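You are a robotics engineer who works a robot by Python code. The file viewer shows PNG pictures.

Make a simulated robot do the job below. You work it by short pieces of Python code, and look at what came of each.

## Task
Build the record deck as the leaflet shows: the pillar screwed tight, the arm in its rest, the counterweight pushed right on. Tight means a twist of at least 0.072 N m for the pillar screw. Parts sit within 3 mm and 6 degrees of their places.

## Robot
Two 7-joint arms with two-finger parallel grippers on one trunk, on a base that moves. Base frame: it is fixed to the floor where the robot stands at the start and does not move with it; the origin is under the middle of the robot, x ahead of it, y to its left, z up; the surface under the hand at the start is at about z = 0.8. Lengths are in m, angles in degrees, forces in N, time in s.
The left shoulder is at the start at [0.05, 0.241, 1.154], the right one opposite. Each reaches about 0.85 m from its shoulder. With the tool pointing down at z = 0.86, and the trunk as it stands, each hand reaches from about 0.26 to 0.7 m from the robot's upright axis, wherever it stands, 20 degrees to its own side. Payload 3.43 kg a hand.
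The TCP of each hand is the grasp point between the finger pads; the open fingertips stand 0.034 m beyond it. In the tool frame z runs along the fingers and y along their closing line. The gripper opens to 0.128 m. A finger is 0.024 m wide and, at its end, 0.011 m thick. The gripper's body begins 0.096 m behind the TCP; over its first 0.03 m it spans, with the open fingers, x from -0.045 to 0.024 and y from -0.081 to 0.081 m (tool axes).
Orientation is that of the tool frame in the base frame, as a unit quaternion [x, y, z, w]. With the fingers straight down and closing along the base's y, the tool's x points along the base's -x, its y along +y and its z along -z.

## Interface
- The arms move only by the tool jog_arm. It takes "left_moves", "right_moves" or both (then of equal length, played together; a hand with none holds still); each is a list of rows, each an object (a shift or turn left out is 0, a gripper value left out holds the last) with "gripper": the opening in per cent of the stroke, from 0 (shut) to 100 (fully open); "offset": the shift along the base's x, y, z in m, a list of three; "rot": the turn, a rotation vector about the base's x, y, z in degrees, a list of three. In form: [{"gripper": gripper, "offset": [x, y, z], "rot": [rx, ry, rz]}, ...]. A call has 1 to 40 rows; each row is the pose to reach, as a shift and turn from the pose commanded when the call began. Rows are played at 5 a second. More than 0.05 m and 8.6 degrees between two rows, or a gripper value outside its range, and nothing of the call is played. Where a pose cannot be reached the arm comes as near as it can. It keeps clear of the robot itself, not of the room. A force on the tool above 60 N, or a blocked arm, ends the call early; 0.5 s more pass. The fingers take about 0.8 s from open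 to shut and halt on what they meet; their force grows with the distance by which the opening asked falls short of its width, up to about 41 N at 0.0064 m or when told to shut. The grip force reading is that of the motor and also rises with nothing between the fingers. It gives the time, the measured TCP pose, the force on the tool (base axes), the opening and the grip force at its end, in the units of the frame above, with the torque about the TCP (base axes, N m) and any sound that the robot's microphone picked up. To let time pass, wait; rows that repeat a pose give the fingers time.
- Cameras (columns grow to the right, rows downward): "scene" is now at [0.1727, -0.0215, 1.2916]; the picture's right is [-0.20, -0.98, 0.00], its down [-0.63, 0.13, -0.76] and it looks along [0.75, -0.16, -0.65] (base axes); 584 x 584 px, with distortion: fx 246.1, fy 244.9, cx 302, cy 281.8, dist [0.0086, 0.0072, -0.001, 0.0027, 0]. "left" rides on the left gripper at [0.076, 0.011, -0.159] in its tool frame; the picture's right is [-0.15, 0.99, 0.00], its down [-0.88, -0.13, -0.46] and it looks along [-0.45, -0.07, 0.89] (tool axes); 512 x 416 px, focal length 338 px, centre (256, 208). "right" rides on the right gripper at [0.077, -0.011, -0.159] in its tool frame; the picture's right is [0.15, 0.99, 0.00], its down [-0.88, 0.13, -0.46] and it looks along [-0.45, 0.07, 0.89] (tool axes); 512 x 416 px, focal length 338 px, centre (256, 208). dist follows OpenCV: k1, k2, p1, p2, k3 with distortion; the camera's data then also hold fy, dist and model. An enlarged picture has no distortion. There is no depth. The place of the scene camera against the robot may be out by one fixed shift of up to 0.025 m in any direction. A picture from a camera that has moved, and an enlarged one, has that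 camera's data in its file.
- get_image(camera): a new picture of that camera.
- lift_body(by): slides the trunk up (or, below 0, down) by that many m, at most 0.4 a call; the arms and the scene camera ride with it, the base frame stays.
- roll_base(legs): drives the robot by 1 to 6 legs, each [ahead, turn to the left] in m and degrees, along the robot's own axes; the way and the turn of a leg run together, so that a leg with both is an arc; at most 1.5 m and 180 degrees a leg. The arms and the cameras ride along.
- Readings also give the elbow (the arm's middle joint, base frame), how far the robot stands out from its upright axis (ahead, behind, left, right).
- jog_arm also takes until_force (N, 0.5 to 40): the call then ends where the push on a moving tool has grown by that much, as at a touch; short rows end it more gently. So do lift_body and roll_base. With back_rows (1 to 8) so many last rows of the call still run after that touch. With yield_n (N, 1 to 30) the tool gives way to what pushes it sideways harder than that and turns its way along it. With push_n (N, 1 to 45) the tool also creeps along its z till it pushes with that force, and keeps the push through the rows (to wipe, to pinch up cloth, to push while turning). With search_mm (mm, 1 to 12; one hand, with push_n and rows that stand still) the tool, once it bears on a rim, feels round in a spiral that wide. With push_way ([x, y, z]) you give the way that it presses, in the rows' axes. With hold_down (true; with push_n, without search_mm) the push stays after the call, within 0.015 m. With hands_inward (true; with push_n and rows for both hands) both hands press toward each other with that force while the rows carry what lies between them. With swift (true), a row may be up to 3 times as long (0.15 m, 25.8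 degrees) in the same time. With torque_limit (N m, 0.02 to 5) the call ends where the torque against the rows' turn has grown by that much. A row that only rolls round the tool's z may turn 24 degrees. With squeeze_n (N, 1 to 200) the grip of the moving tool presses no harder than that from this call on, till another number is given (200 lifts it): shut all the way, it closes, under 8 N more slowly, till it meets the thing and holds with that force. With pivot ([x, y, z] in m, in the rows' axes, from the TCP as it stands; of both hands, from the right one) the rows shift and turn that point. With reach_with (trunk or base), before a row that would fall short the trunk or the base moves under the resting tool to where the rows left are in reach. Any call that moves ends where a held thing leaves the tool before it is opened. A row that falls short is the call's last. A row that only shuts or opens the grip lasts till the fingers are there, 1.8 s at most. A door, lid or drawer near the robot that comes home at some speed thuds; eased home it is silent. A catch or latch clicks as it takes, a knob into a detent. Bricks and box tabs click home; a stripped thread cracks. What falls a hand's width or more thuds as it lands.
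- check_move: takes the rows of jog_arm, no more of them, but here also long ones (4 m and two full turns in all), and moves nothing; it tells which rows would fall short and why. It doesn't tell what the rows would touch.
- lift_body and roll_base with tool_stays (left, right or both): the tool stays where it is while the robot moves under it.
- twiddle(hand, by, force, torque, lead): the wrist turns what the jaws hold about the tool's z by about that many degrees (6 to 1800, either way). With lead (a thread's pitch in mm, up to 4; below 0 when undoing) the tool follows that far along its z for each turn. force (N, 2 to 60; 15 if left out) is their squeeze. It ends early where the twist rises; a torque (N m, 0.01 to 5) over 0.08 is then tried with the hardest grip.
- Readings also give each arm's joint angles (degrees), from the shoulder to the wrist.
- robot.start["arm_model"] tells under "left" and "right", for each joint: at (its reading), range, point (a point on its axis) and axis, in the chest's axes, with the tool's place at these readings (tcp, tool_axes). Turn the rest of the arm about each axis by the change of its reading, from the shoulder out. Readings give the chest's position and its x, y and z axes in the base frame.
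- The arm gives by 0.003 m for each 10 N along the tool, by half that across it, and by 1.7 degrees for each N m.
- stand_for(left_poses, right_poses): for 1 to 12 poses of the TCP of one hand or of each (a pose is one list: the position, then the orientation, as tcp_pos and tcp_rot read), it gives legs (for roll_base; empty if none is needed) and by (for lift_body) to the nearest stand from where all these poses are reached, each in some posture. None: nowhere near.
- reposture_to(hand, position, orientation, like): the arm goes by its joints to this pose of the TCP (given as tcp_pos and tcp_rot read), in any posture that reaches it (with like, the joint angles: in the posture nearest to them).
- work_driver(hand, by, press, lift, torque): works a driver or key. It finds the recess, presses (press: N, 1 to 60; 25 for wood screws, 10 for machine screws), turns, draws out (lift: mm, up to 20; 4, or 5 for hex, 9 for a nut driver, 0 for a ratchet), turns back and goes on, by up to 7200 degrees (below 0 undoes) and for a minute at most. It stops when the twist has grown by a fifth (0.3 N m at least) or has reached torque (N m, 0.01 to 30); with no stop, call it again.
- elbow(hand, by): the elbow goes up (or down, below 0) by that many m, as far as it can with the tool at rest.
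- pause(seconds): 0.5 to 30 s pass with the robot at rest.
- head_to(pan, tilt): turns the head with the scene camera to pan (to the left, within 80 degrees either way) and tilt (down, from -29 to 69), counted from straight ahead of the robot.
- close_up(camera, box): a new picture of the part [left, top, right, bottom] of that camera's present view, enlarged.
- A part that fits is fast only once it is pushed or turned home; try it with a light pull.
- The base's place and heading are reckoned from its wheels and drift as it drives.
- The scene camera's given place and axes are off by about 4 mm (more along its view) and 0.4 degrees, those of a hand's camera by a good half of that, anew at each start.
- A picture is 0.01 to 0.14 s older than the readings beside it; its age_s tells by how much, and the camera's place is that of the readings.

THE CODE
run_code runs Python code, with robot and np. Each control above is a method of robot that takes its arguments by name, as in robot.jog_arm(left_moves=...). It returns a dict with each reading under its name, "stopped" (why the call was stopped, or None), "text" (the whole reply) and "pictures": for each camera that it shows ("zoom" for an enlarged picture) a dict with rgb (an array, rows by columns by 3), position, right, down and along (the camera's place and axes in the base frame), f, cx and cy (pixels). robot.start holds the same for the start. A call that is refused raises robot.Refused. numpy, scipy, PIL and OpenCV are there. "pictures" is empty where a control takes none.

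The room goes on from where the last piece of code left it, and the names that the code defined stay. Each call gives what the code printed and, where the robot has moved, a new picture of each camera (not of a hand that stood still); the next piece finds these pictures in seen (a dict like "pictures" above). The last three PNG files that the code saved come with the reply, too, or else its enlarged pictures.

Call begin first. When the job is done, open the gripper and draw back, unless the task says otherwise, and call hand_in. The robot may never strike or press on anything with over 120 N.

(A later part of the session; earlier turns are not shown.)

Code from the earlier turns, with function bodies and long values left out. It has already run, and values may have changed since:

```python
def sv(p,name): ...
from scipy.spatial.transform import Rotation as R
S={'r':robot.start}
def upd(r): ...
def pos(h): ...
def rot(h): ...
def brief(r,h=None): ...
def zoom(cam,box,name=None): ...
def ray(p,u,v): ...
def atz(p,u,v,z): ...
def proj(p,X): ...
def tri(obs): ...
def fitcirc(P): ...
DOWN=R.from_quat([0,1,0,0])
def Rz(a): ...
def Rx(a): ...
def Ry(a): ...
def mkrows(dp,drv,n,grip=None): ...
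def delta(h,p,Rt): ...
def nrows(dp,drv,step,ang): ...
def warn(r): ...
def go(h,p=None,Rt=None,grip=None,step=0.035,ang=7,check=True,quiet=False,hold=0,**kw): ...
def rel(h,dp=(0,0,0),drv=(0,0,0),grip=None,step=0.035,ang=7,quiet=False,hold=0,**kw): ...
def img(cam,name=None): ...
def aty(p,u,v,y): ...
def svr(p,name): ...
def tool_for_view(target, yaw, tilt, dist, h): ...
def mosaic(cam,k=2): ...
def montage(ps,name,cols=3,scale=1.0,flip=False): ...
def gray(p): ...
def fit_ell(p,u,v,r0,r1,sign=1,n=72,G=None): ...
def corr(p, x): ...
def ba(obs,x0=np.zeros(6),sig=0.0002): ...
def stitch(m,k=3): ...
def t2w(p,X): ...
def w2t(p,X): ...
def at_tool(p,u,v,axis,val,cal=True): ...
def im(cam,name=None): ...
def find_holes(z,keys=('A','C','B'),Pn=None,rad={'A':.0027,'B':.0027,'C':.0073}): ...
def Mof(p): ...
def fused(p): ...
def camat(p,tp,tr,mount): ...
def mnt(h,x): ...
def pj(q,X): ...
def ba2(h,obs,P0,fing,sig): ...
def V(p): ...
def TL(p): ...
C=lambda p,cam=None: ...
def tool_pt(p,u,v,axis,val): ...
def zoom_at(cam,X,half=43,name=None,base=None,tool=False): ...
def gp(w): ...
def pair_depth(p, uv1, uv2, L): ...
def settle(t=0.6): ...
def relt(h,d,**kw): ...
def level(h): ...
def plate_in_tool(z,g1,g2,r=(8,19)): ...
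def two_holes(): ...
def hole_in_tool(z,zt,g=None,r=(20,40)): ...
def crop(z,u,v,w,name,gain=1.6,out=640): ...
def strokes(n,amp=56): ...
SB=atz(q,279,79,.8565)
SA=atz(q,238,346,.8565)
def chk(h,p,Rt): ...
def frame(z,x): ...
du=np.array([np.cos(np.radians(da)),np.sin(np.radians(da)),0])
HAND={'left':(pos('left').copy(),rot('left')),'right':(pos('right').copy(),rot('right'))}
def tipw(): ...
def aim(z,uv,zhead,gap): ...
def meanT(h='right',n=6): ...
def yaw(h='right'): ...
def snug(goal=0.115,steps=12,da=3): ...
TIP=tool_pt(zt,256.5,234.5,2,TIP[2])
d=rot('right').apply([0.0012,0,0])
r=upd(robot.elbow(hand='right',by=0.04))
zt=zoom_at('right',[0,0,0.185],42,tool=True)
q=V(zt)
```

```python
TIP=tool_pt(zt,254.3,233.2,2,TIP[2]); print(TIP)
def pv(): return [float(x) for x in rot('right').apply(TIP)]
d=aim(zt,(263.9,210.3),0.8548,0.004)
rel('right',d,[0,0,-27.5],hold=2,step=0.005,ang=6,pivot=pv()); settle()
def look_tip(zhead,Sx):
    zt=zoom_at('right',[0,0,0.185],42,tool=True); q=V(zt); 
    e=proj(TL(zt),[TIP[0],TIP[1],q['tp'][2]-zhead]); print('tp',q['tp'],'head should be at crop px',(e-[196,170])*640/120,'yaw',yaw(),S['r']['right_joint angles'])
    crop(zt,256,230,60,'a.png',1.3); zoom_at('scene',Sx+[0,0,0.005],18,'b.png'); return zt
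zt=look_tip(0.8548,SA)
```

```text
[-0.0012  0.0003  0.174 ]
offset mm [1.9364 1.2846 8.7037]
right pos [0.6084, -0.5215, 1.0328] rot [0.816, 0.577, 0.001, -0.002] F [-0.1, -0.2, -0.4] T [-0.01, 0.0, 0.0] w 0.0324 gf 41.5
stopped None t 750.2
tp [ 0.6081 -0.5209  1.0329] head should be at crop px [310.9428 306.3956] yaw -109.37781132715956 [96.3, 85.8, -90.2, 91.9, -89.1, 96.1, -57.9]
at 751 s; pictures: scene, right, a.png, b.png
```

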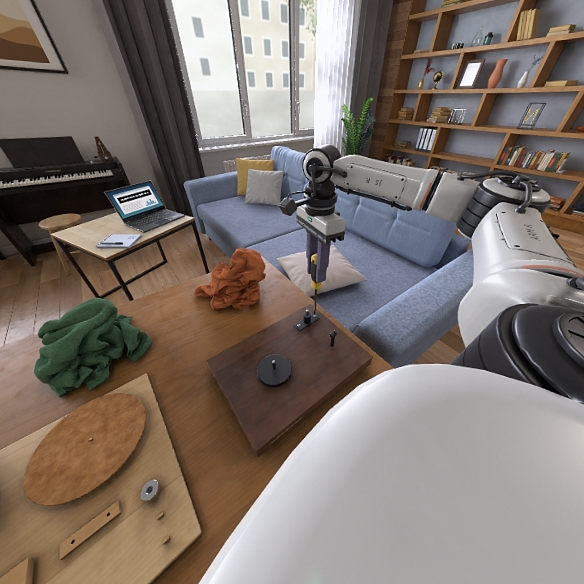

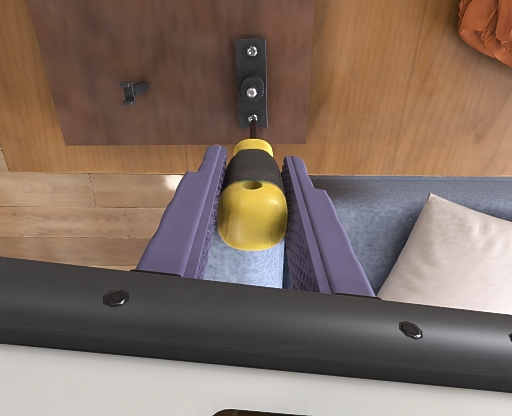

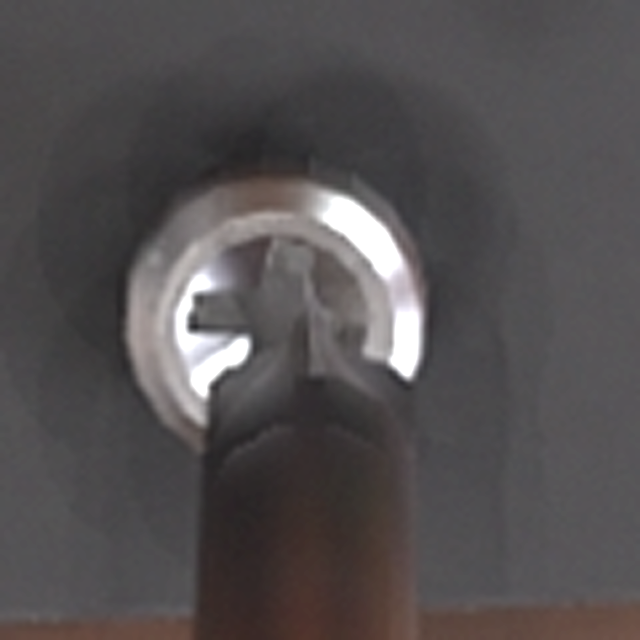

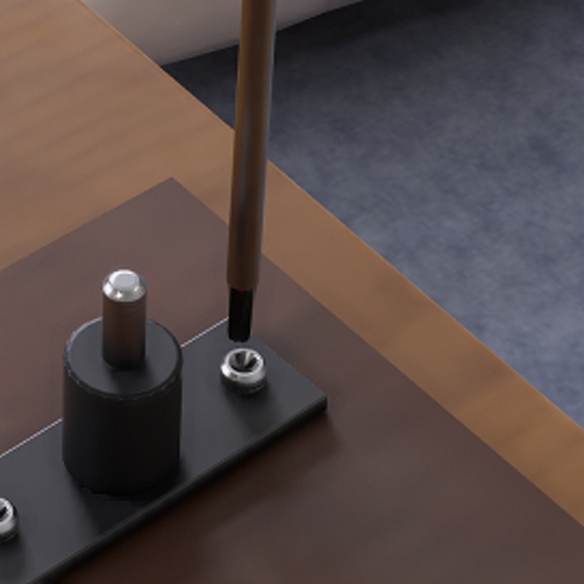

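```python
d=rot('right').apply([-0.0004,-0.0009,0]); d[2]=-0.002
rel('right',d,hold=2,quiet=True)
r=upd(robot.jog_arm(right_moves=[{'offset':[0,0,0]}]*8,push_n=9,hold_down=True)); warn(r); T,F=meanT(n=3); print(pos('right'),T,F)
zt=look_tip(0.8548,SA)
```

```text
[ 0.6049 -0.5209  1.0246] [-0.0767  0.08    0.0033] [-0.5667 -0.7333  7.3667]
tp [ 0.6052 -0.5205  1.0244] head should be at crop px [310.923 370.803] yaw -109.37751906734982 [95.2, 86.1, -90.5, 92.4, -89.5, 94.6, -57.8]
at 755 s; pictures: scene, right, a.png, b.png
```

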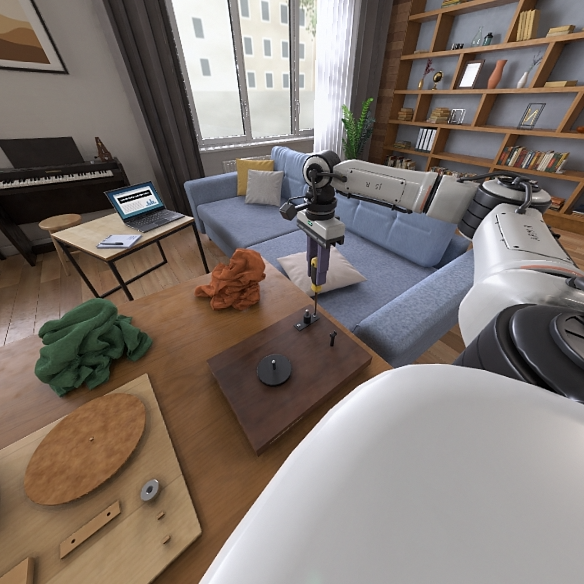

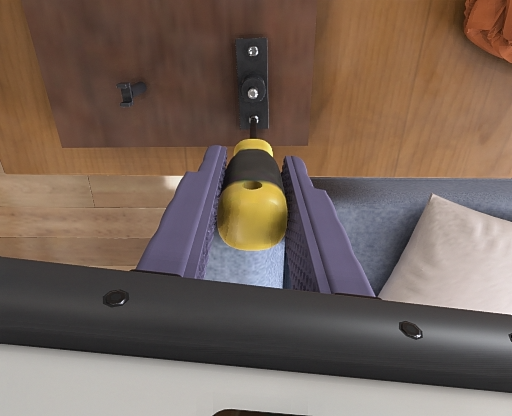

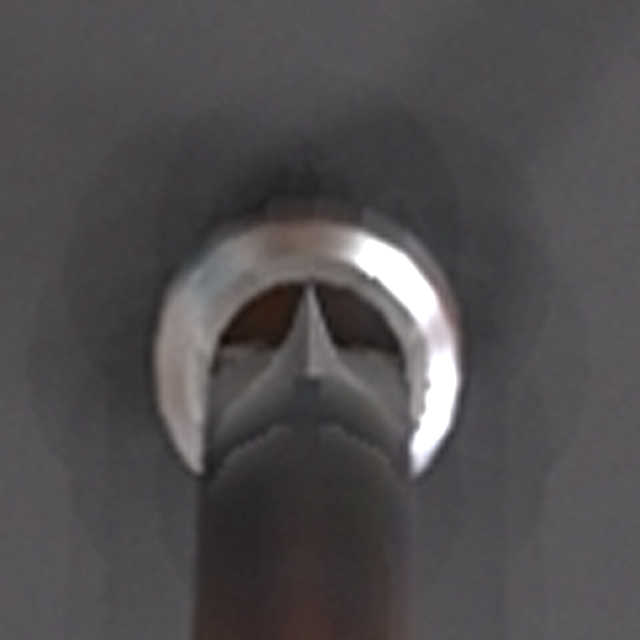

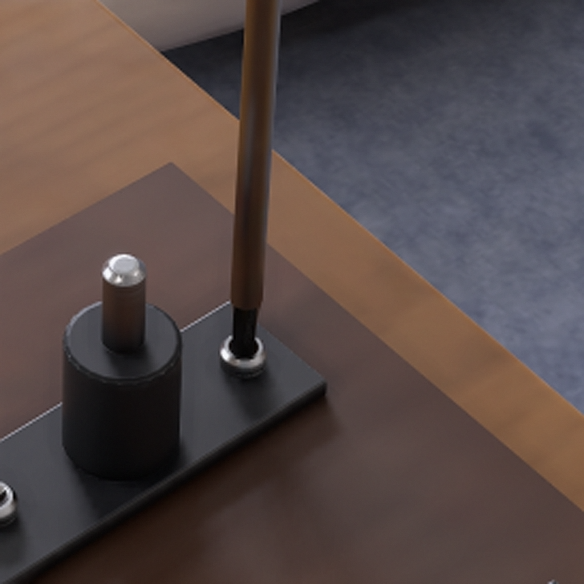

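```python
def turn(total,da=20,goal=0.05,lim=0.13,n=4):
    done=0
    while done<total-0.1:
        k=max(1,int(round(da/4))); rows=[{'rot':[0,0,-da*(i+1)/k]} for i in range(k)]; rows.append(rows[-1])
        y0=yaw(); r=upd(robot.jog_arm(right_moves=rows,push_n=10,hold_down=True,pivot=pv(),torque_limit=lim)); warn(r)
        T,F=meanT(n=n); done+=da; print(round(yaw(),1),pos('right'),'end',r['right_torque'][2],'T',T,'F',F,r['right_joint angles'][6])
        if T[2]>goal or r['stopped']: return True
    return False
turn(180)
zt=look_tip(0.8545,SA)
```

```text
-129.3 [ 0.6046 -0.5197  1.024 ] end 0.01 T [-0.125   0.035  -0.0125] F [-0.2   -0.575  9.925] -37.4
-149.7 [ 0.6066 -0.5213  1.0252] end 0.0 T [-0.1475  0.025  -0.    ] F [-0.325 -0.75   7.925] -17.2
-169.8 [ 0.6077 -0.5215  1.0248] end 0.03 T [-0.1825  0.135  -0.0025] F [-0.675 -1.4    8.375] 2.6
170.6 [ 0.6072 -0.5214  1.0248] end -0.02 T [-0.165   0.1075 -0.015 ] F [-0.9   -0.5    8.725] 22.6
150.6 [ 0.6077 -0.5214  1.0247] end 0.0 T [-0.2175  0.2375 -0.0225] F [-1.2   -1.225  9.875] 42.6
130.3 [ 0.6067 -0.5215  1.0251] end -0.01 T [-0.145  0.19   0.005] F [-1.15  -0.85   9.125] 62.6
110.2 [ 0.6086 -0.5225  1.0241] end 0.03 T [-0.12   0.33   0.015] F [-1.725 -1.     8.075] 82.4
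90.5 [ 0.6082 -0.5231  1.024 ] end 0.0 T [-0.105   0.2925  0.015 ] F [-1.375 -0.425  8.85 ] 101.9
70.6 [ 0.6075 -0.5225  1.0239] end -0.01 T [-0.045   0.3875 -0.0075] F [-2.25  -0.425  8.65 ] 121.5
tp [ 0.6086 -0.523   1.0245] head should be at crop px [310.9239 367.6318] yaw 70.62394221024931 [86.3, 85.2, -81.1, 91.0, -90.2, 95.9, 121.6]
at 787 s; pictures: scene, right, a.png, b.png
```

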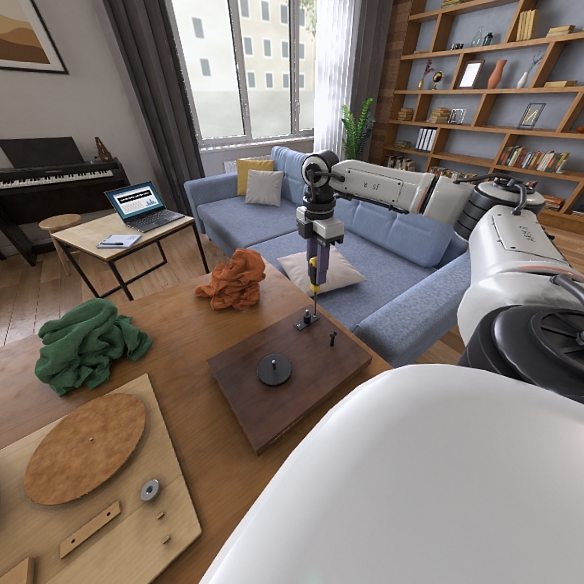

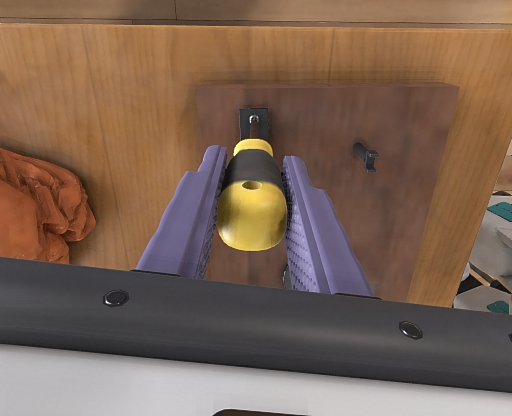

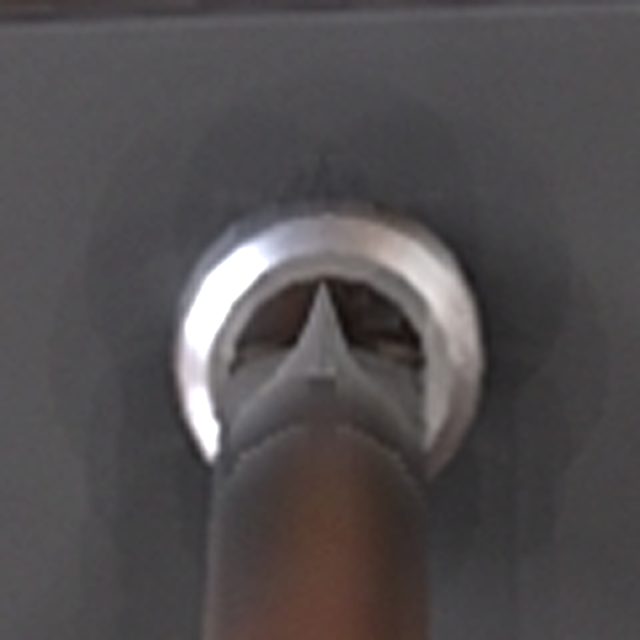

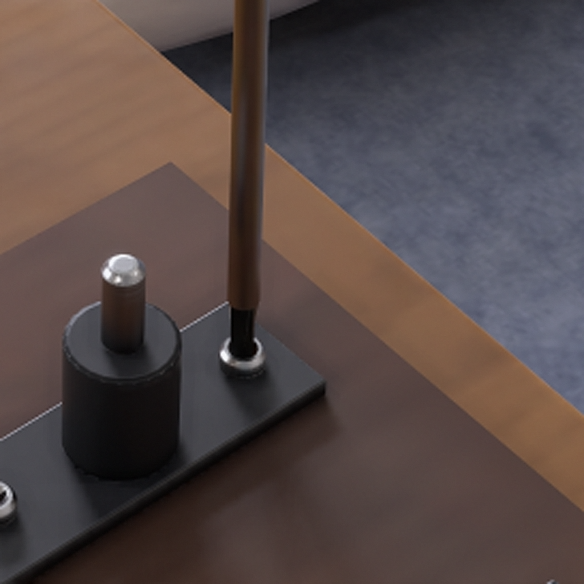

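```python
def unwind(a=180):
    rel('right',[0,0,0.010],step=0.004,quiet=True)
    rel('right',[0,0,0],[0,0,a/2],ang=8,quiet=True,pivot=pv()); rel('right',[0,0,0],[0,0,a/2],ang=8,quiet=True,pivot=pv(),hold=1); settle()
unwind(); zt=look_tip(0.8543,SA)
```

```text
tp [ 0.6065 -0.5223  1.03  ] head should be at crop px [310.9374 323.7608] yaw -109.37765923475379 [79.3, 86.0, -72.6, 92.4, -90.6, 96.5, -57.9]
at 795 s; pictures: scene, right, a.png, b.png
```

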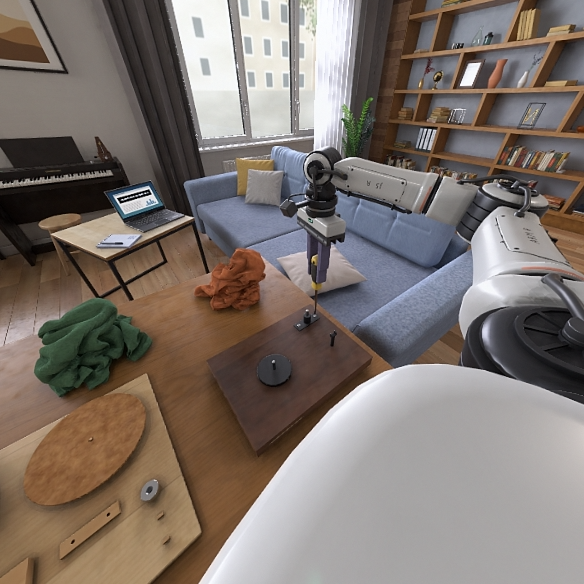

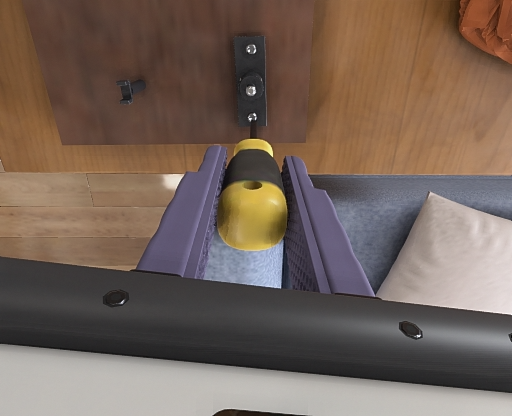

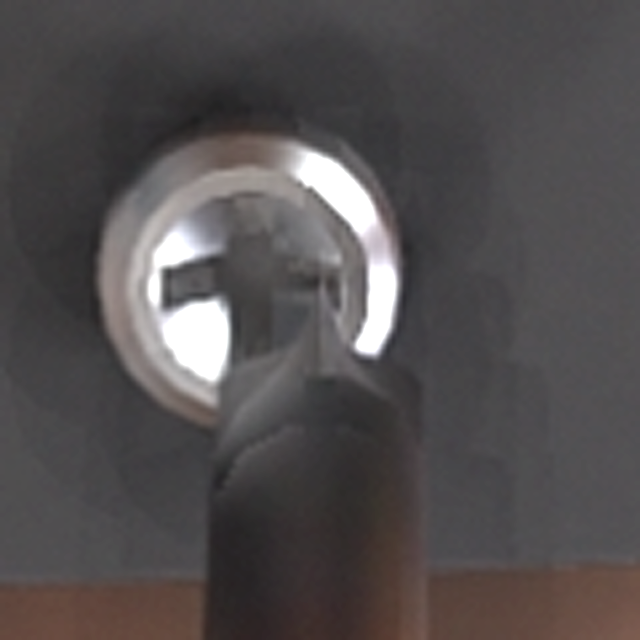

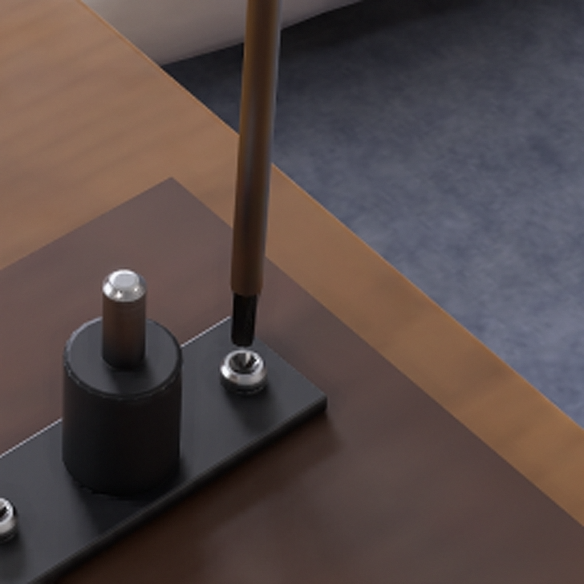

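```python
def set_in(head,exp,dang):
    dx=(exp[1]-head[1])/32.5; dy=(head[0]-exp[0])/32.5
    d=rot('right').apply(R.from_euler('z',8.4,degrees=True).apply([dx/1e3,dy/1e3,0]))*0.9; d[2]=0
    rel('right',d,[0,0,dang],hold=2,quiet=True,pivot=pv())
    r=upd(robot.jog_arm(right_moves=[{'offset':[0,0,0]}]*8,push_n=9,hold_down=True)); warn(r); T,F=meanT(n=3); print('in',pos('right'),T,F)
set_in((250,282),(322,320),11)
zt=look_tip(0.8543,SA)
```

```text
in [ 0.6053 -0.5197  1.0244] [-0.06    0.1367 -0.0167] [-0.6667 -0.5667  8.2333]
tp [ 0.6048 -0.5199  1.0242] head should be at crop px [310.9237 368.3931] yaw -98.59869091640086 [78.1, 86.4, -72.5, 93.1, -90.6, 95.4, -68.3]
at 799 s; pictures: scene, right, a.png, b.png
```

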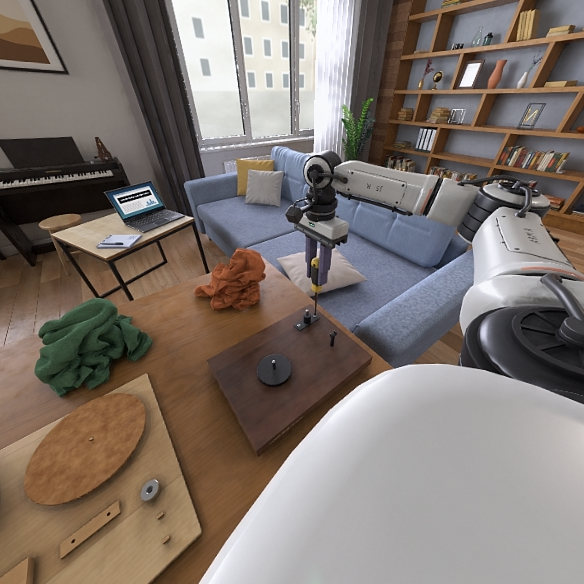

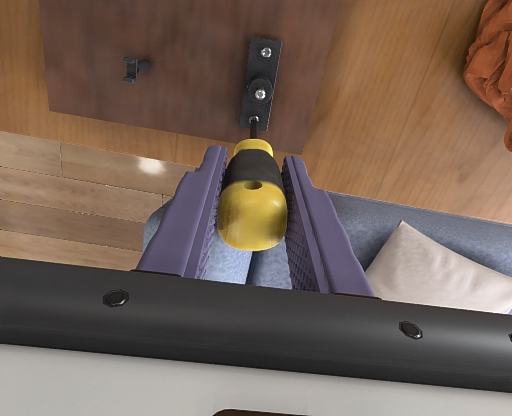

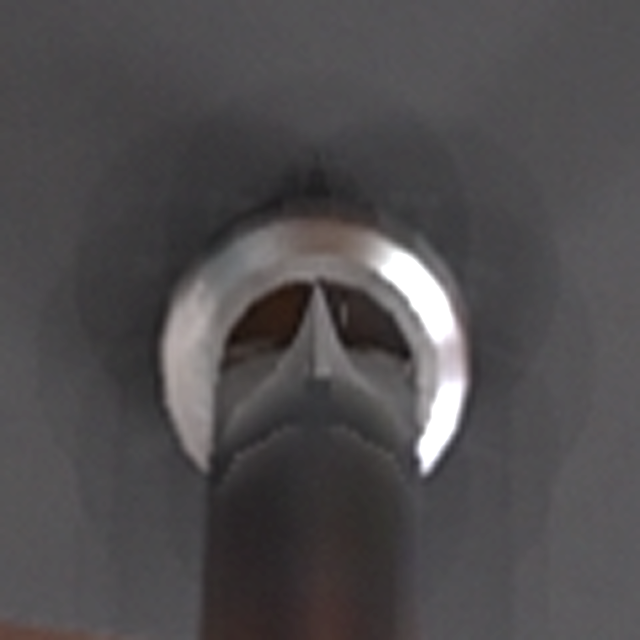

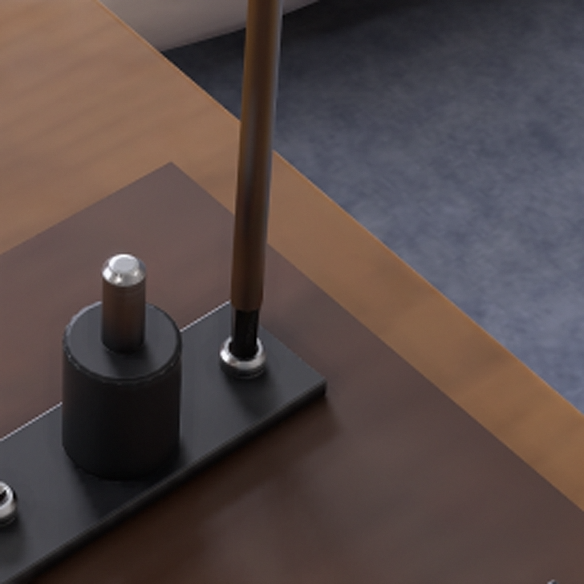

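```python
print(turn(210,da=15,goal=0.045))
zt=look_tip(0.854,SA)
```

```text
-113.7 [ 0.6066 -0.5203  1.0245] end -0.05 T [-0.025   0.1825  0.01  ] F [-1.     0.325  9.475] -53.9
-128.7 [ 0.6049 -0.5202  1.0243] end 0.01 T [-0.08    0.09    0.0025] F [-0.55   0.025 10.325] -38.0
-143.5 [ 0.6073 -0.5205  1.0245] end 0.02 T [-0.09    0.1025 -0.005 ] F [-0.425 -0.95   9.95 ] -23.8
-158.6 [ 0.607  -0.52    1.0244] end -0.02 T [-0.0675  0.145   0.0225] F [-0.875 -0.075  9.475] -8.3
-173.8 [ 0.6078 -0.5215  1.0242] end 0.01 T [-0.1     0.1025 -0.0175] F [ 0.05 -0.65  9.9 ] 6.4
171.4 [ 0.6079 -0.521   1.0238] end 0.01 T [-0.085   0.1475  0.0025] F [-0.65  -0.4    9.825] 21.5
156.2 [ 0.6076 -0.5212  1.0238] end 0.01 T [-0.07    0.1275 -0.01  ] F [-0.625 -0.4    9.825] 36.6
141.2 [ 0.6083 -0.5221  1.0241] end -0.02 T [-0.09    0.1225 -0.0025] F [-0.55  -0.55   7.975] 51.0
126.3 [ 0.606  -0.5227  1.0235] end 0.0 T [-0.08    0.1425 -0.0075] F [-0.525 -0.775  8.325] 66.4
111.3 [ 0.6058 -0.5229  1.0234] end -0.02 T [-0.1025  0.2175  0.0225] F [-1.   -0.95  9.55] 81.3
96.3 [ 0.6063 -0.5227  1.0234] end 0.01 T [-0.09    0.23   -0.0025] F [-1.525 -0.575  7.575] 96.4
81.6 [ 0.6088 -0.5241  1.0231] end -0.01 T [-0.075   0.3675  0.0125] F [-1.975 -0.475  9.9  ] 110.9
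66.1 [ 0.6068 -0.5221  1.024 ] end 0.01 T [-0.065   0.3525 -0.01  ] F [-1.925 -0.45   8.475] 126.2
51.6 [ 0.6063 -0.5239  1.0234] end 0.04 T [0.065 0.35  0.02 ] F [-2.05  0.3   8.05] 140.1
False
tp [ 0.6075 -0.524   1.0231] head should be at crop px [310.922  374.0963] yaw 51.59319289581001 [70.6, 85.0, -64.1, 90.7, -91.2, 97.1, 140.2]
at 846 s; pictures: scene, right, a.png, b.png
```

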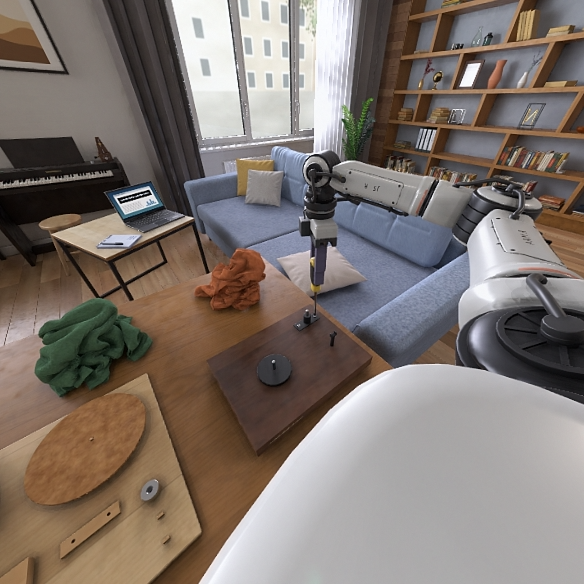

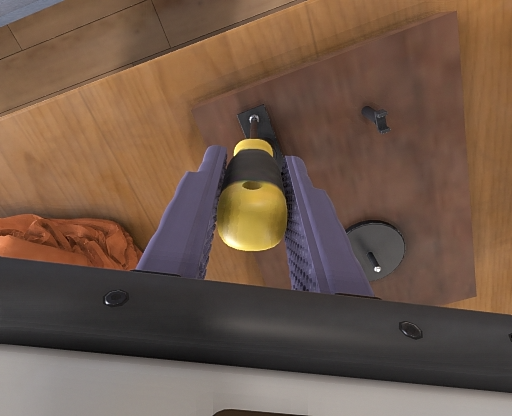

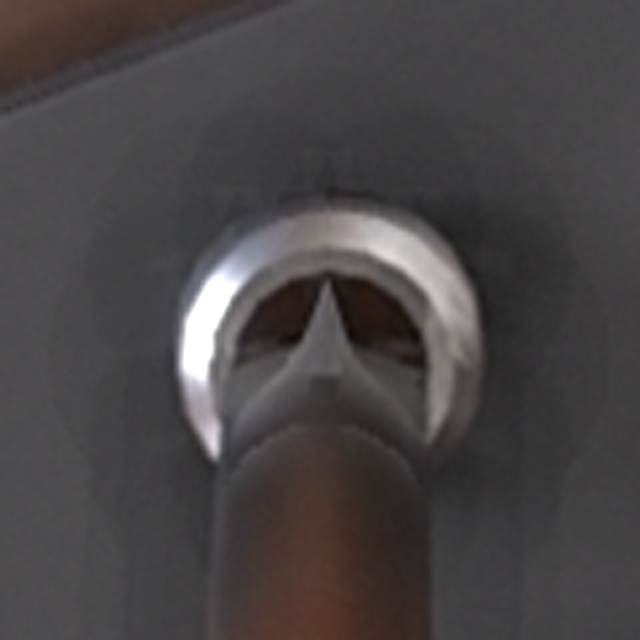

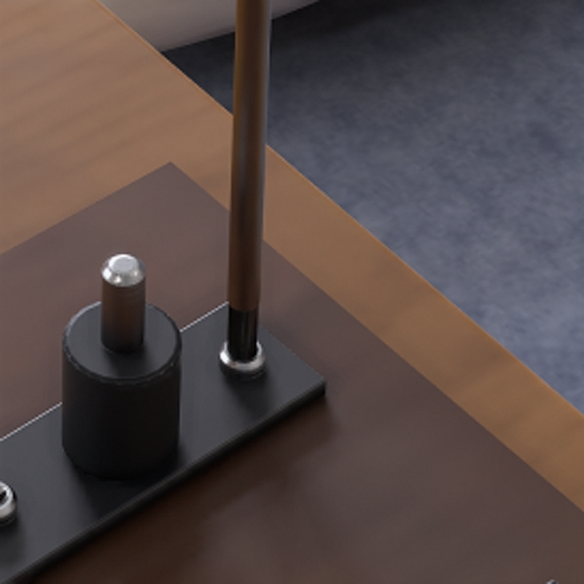

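```python
unwind(191); rel('right',[-0.0015,0,0],hold=2,quiet=True); settle(); zt=look_tip(0.8538,SA)
```

```text
tp [ 0.6056 -0.522   1.0299] head should be at crop px [310.9383 320.8619] yaw -117.9939187565679 [65.5, 85.6, -57.8, 92.2, -91.5, 97.7, -49.6]
at 855 s; pictures: scene, right, a.png, b.png
```

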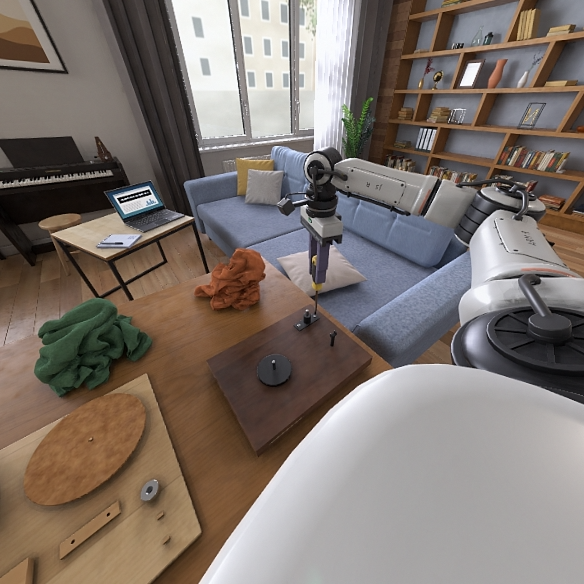

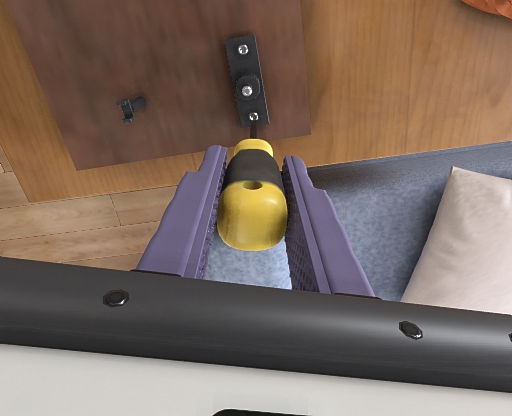

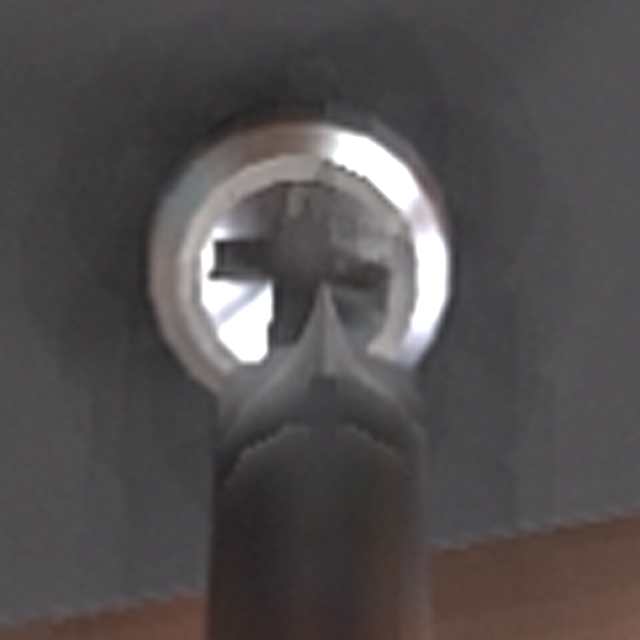

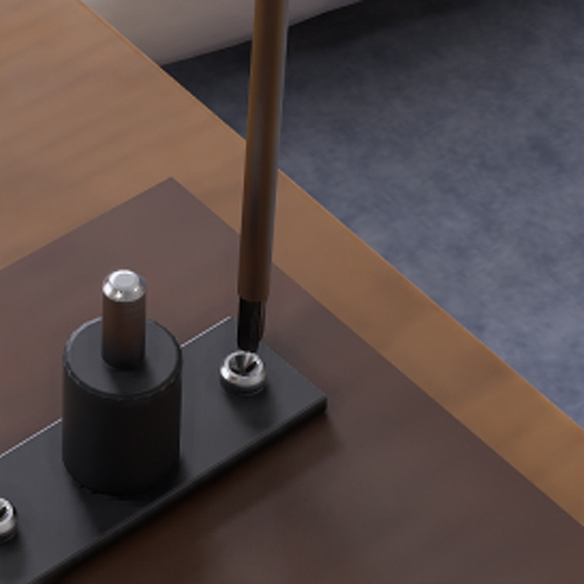

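```python
set_in((300,270),(324,319),0)
if pos('right')[2]<1.0255: print(turn(160,da=8,goal=0.085,n=6))
zt=look_tip(0.8536,SA)
```

```text
in [ 0.605  -0.5195  1.0242] [ 0.0367  0.1833 -0.03  ] [-1.5333  0.2667  7.7333]
-125.5 [ 0.6072 -0.5212  1.0239] end 0.01 T [0.0433 0.195  0.    ] F [-0.6833  0.5167  9.3833] -42.1
-133.3 [ 0.6058 -0.5204  1.0245] end 0.05 T [0.05   0.175  0.0017] F [-1.      0.2667  9.7333] -33.9
-141.6 [ 0.6074 -0.5212  1.0241] end 0.06 T [0.06   0.1617 0.0017] F [-1.1333  0.5     8.0833] -26.2
-149.6 [ 0.6068 -0.5206  1.0241] end 0.05 T [0.0117 0.09   0.015 ] F [-0.5833 -0.0667  9.9167] -17.8
-157.7 [ 0.6094 -0.5215  1.0239] end 0.03 T [0.0683 0.1283 0.0167] F [-0.7     0.6167  9.3333] -10.0
-165.7 [ 0.6059 -0.5213  1.0232] end 0.05 T [0.0483 0.0533 0.0383] F [-0.25    0.2167  9.4167] -2.0
-173.7 [ 0.6069 -0.5222  1.0239] end 0.05 T [0.0167 0.0767 0.0333] F [-0.3    -0.0667  9.3   ] 5.8
178.4 [ 0.6061 -0.5221  1.0238] end 0.11 T [-0.015   0.0883  0.05  ] F [-0.45   -0.3333  9.1833] 14.1
170.7 [ 0.6059 -0.5219  1.0238] end 0.09 T [-0.0383  0.0667  0.095 ] F [-0.3667 -0.5667  9.4833] 22.1
True
tp [ 0.607  -0.5215  1.0235] head should be at crop px [310.9238 368.1227] yaw 170.71157401157782 [62.6, 85.5, -55.8, 92.6, -92.1, 96.6, 22.1]
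at 897 s; pictures: scene, right, a.png, b.png
```

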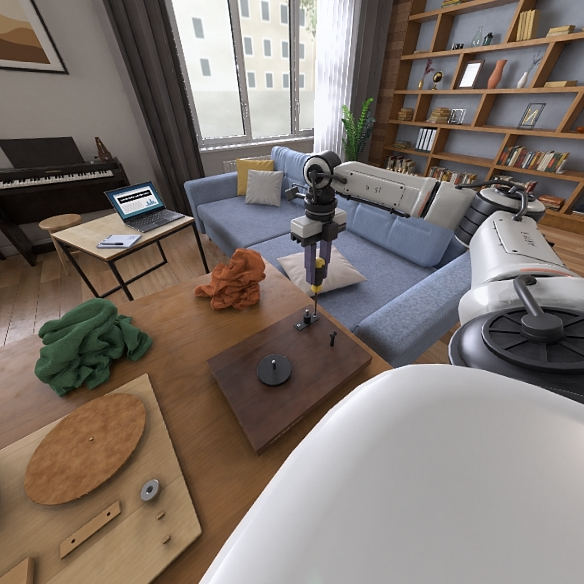

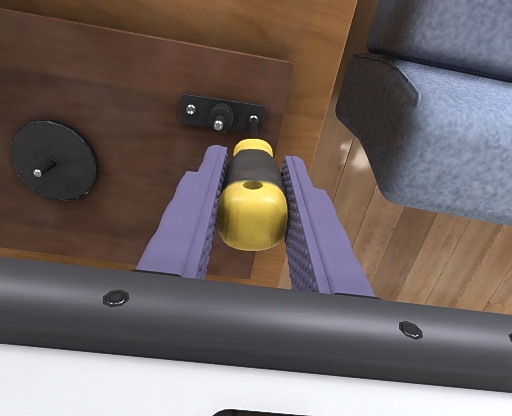

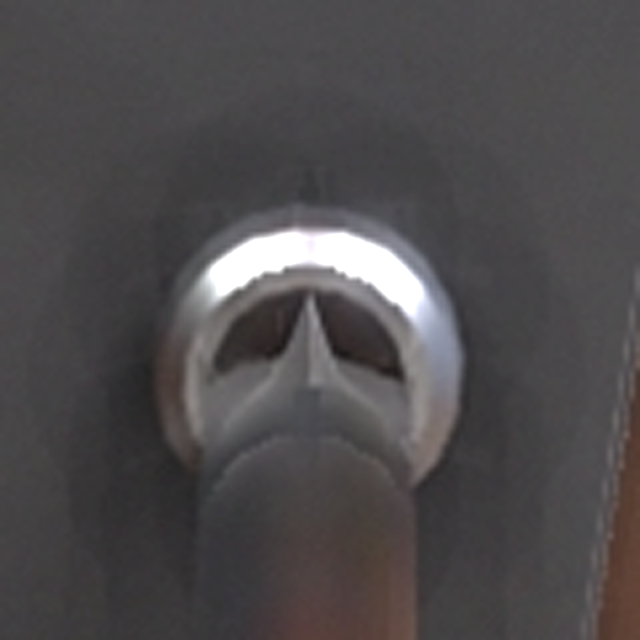

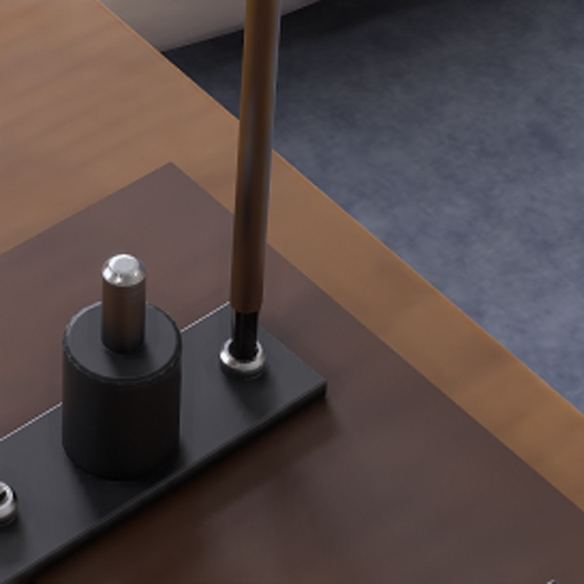

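```python
print(turn(24,da=3,goal=0.118,n=10,lim=0.17))
```

```text
167.4 [ 0.6073 -0.5214  1.0236] end 0.15 T [-0.018  0.119  0.037] F [-0.85 -0.04  9.72] 24.8
164.4 [ 0.6066 -0.5219  1.0249] end 0.14 T [-0.11   0.029  0.081] F [ 0.04 -1.04  7.73] 28.4
161.5 [ 0.6078 -0.5239  1.0236] end 0.12 T [-0.05   0.086  0.06 ] F [-0.39 -0.11  7.56] 30.6
158.4 [ 0.6071 -0.5212  1.0232] end 0.16 T [-0.05   0.097  0.058] F [-0.43 -0.45  9.91] 34.2
155.4 [ 0.6072 -0.5231  1.0237] end 0.11 T [-0.022  0.101  0.085] F [-0.63 -0.21  9.7 ] 36.8
152.3 [ 0.6073 -0.5231  1.0237] end 0.15 T [-0.034  0.108  0.066] F [-0.45 -0.51  9.65] 39.7
149.5 [ 0.6076 -0.5236  1.0237] end 0.13 T [-0.037  0.088  0.085] F [-0.53 -0.22  9.56] 42.5
146.5 [ 0.6066 -0.5216  1.0245] end 0.18 T [-0.12   0.056  0.117] F [-0.35 -0.68 10.05] 46.0
False
at 943 s; pictures: scene, right
```

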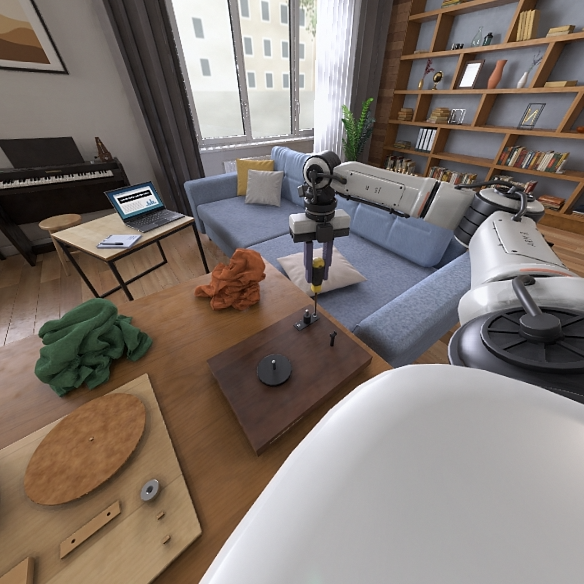

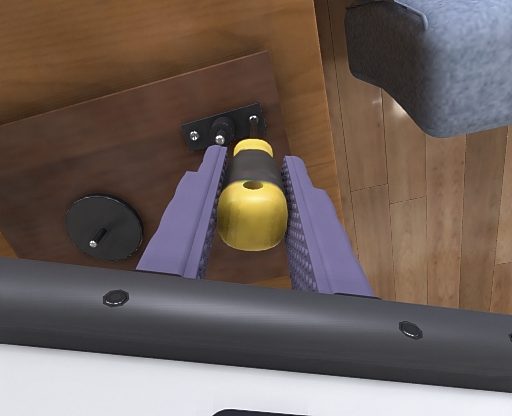

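```python
rel('right',[0,0,0],[0,0,4],quiet=True,pivot=pv())
rel('right',[0,0,0.02],step=0.004,quiet=True)
rel('right',[0,0,0.05],step=0.015,quiet=True)
r=upd(robot.elbow(hand='right',by=0.04)); warn(r)
rel('right',[0,0,0],[0,0,105],quiet=True,ang=8); settle()
zoom_at('scene',(SA+SB)/2+[0,0,0.005],20,'b.png')
print(S['r']['right_joint angles'],yaw())
go('right',[0.60,-0.33,1.14],Rz(-100)*DOWN,hold=1,step=0.02,ang=5,quiet=True)
upd(robot.head_to(pan=-10,tilt=38))
go('right',HAND['right'][0]+[0,-0.10,0.09],HAND['right'][1],hold=1,step=0.02,ang=5,quiet=True)
r=upd(robot.lift_body(by=-0.055,tool_stays='both')); warn(r); settle()
go('right',HAND['right'][0],HAND['right'][1],hold=2,step=0.02); settle(); print(S['r']['text'])
```

```text
[128.0, 83.0, -115.0, 89.1, -85.7, 102.7, -63.1] -104.86276061601518
right pos [0.5748, -0.0296, 1.0556] rot [0.544, 0.461, 0.533, -0.456] F [0.9, 0.1, 0.2] T [-0.04, 0.02, -0.02] w 0.0318 gf 41.1
stopped None t 965.3
time_s: 965.9
left_tcp_pos: [0.548, 0.3654, 1.2245]
left_tcp_rot: [0.26, 0.965, 0.0, 0.001]
left_force: [-0.5, -0.1, -0.3]
left_mean force: [-0.05, 0.0, -0.07]
left_torque: [-0.01, -0.01, 0.01]
left_grip_width: 0.1282
left_gripper_force: 0.1
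left_joint angles: [136.9, 52.1, -106.1, 81.5, 115.5, -115.1, -5.6]
left_elbow: [0.3003, 0.456, 1.3272]
right_tcp_pos: [0.575, -0.0297, 1.0555]
right_tcp_rot: [0.544, 0.46, 0.535, -0.455]
right_force: [-0.4, 0.0, -1.3]
right_mean force: [0.32, -0.02, -0.76]
right_torque: [-0.04, 0.02, -0.02]
right_grip_width: 0.0318
right_gripper_force: 40.6
right_joint angles: [78.6, 65.0, -101.8, 123.3, 30.5, 19.5, -138.8]
right_elbow: [0.4104, -0.5206, 1.1452]
trunk travel left (down, up): [-0.349, 0.052]
robot x, y, heading: [0.1547, -0.0301, 6.7]
stands out: [0.492, 0.28, 0.54, 0.578]
chest position: [0.1577, -0.0326, 1.1785]
chest axes: [[0.9936, 0.1129, -0.0001], [-0.1129, 0.9936, 0.0], [0.0001, 0.0, 1.0]]
head pan, tilt: [-10.0, 37.9]
at 966 s; pictures: scene, right, b.png
```

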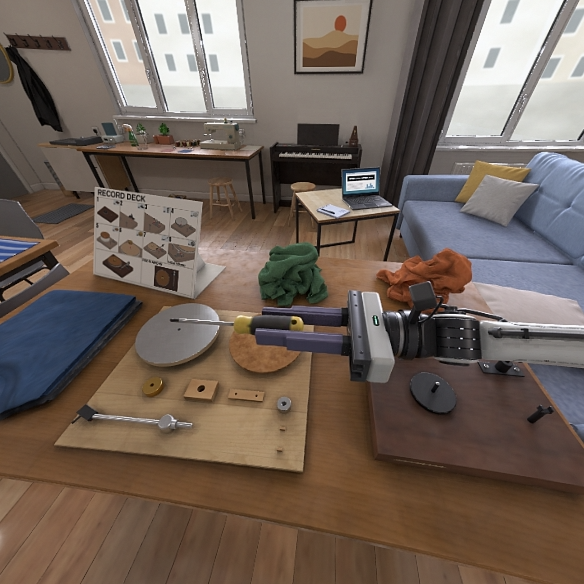

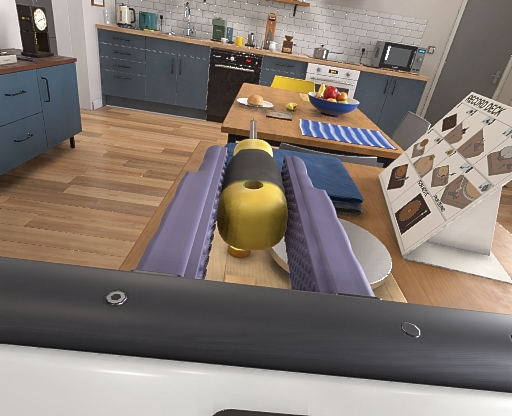

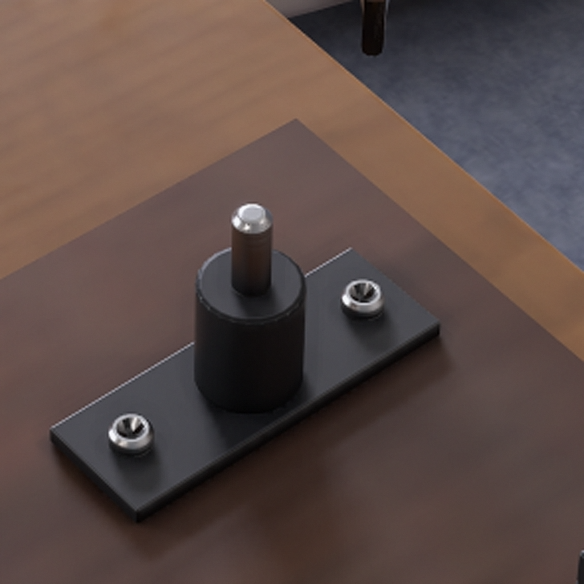

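```python
dl=pos('right')-HAND['right'][0]; tgt=HAND['left'][0]+dl+du*0.001
go('left',[0.60,0.20,1.16],Rz(-70)*DOWN,quiet=True,grip=gp(0.055),check=False)
go('left',tgt+[0,0,0.06],HAND['left'][1],quiet=True,hold=2,grip=gp(0.055)); settle()
go('left',tgt,HAND['left'][1],hold=2,step=0.012,until_force=5); settle()
zd=zoom_at('left',[0,0,0.025],130,'a.png',tool=True); print([proj(TL(zd),[x,0,0.025]) for x in(0.06,0.014,-0.04)])
zoom_at('scene',tgt,100,'b.png');
```

```text
left pos [0.5865, 0.0279, 1.0805] rot [0.762, 0.647, 0.02, -0.017] F [-0.7, 0.5, 0.4] T [0.03, -0.03, -0.01] w 0.0556 gf 0.1
stopped None t 972.8
[array([223.8144,  -3.5609]), array([249.8465, 163.5439]), array([274.0835, 319.1251])]
at 973 s; pictures: scene, left, a.png, b.png
```

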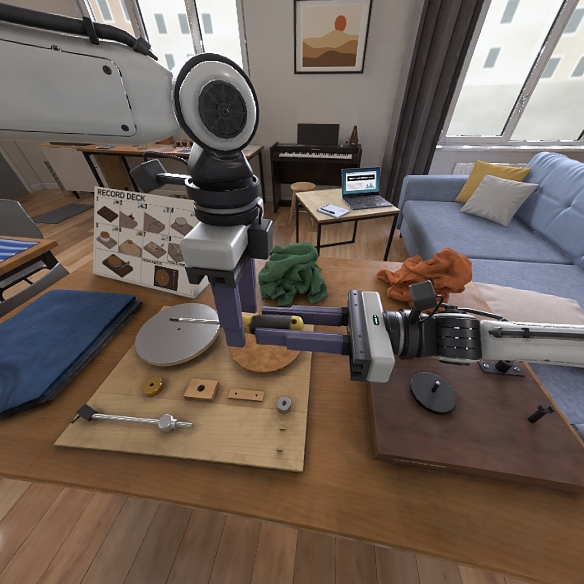

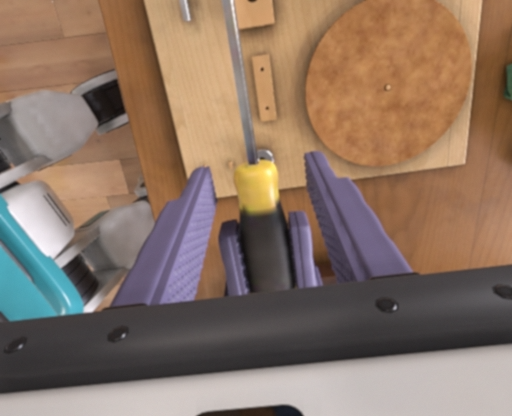

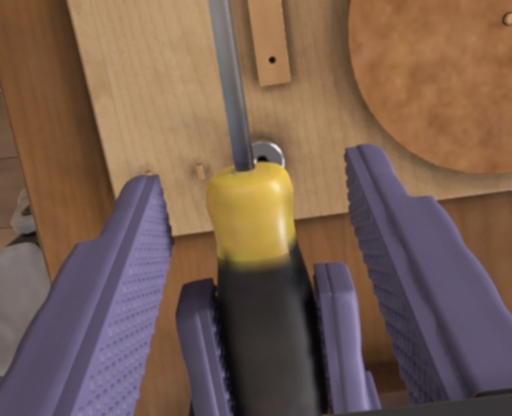

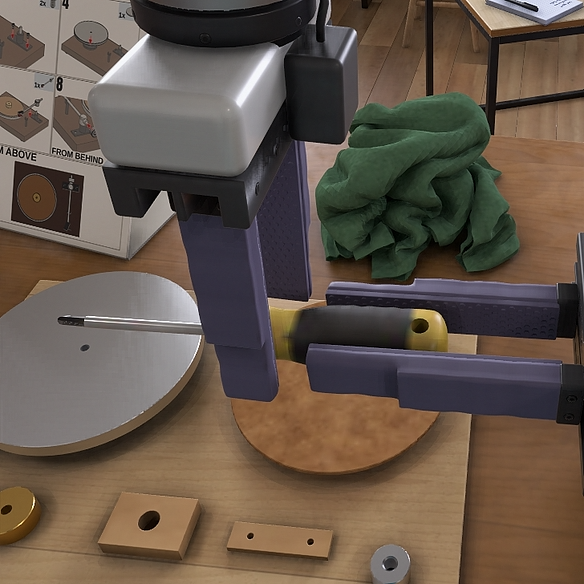

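```python
relt('left',[-0.0025,-0.0016,0.0015],hold=2,quiet=True)
rel('left',grip=0,hold=2,quiet=True); settle(); brief(S['r'])
rel('right',grip=gp(0.06),hold=2,quiet=True)
rel('right',-du*0.12,step=0.015,quiet=True)
rel('right',-du*0.08+[0,0,0.03],step=0.03); settle()
zd=zoom_at('left',[0,0,0.025],130,'a.png',tool=True)
zoom_at('scene',tgt,100,'b.png');
```

```text
left pos [0.5843, 0.025, 1.0779] rot [0.762, 0.647, 0.02, -0.017] F [-1.0, 0.1, -1.0] T [-0.02, 0.05, 0.0] w 0.0258 gf 41.0
right pos [0.5752, -0.0298, 1.0555] rot [0.544, 0.461, 0.533, -0.455] F [1.1, -0.3, -0.3] T [-0.04, 0.02, -0.07] w 0.0318 gf 40.8
stopped None t 975.9
right pos [0.5436, -0.2265, 1.0832] rot [0.545, 0.46, 0.534, -0.454] F [1.0, 0.2, -0.4] T [-0.01, -0.01, 0.02] w 0.06 gf 0.0
stopped None t 980.5
at 981 s; pictures: scene, right, left, a.png, b.png
```

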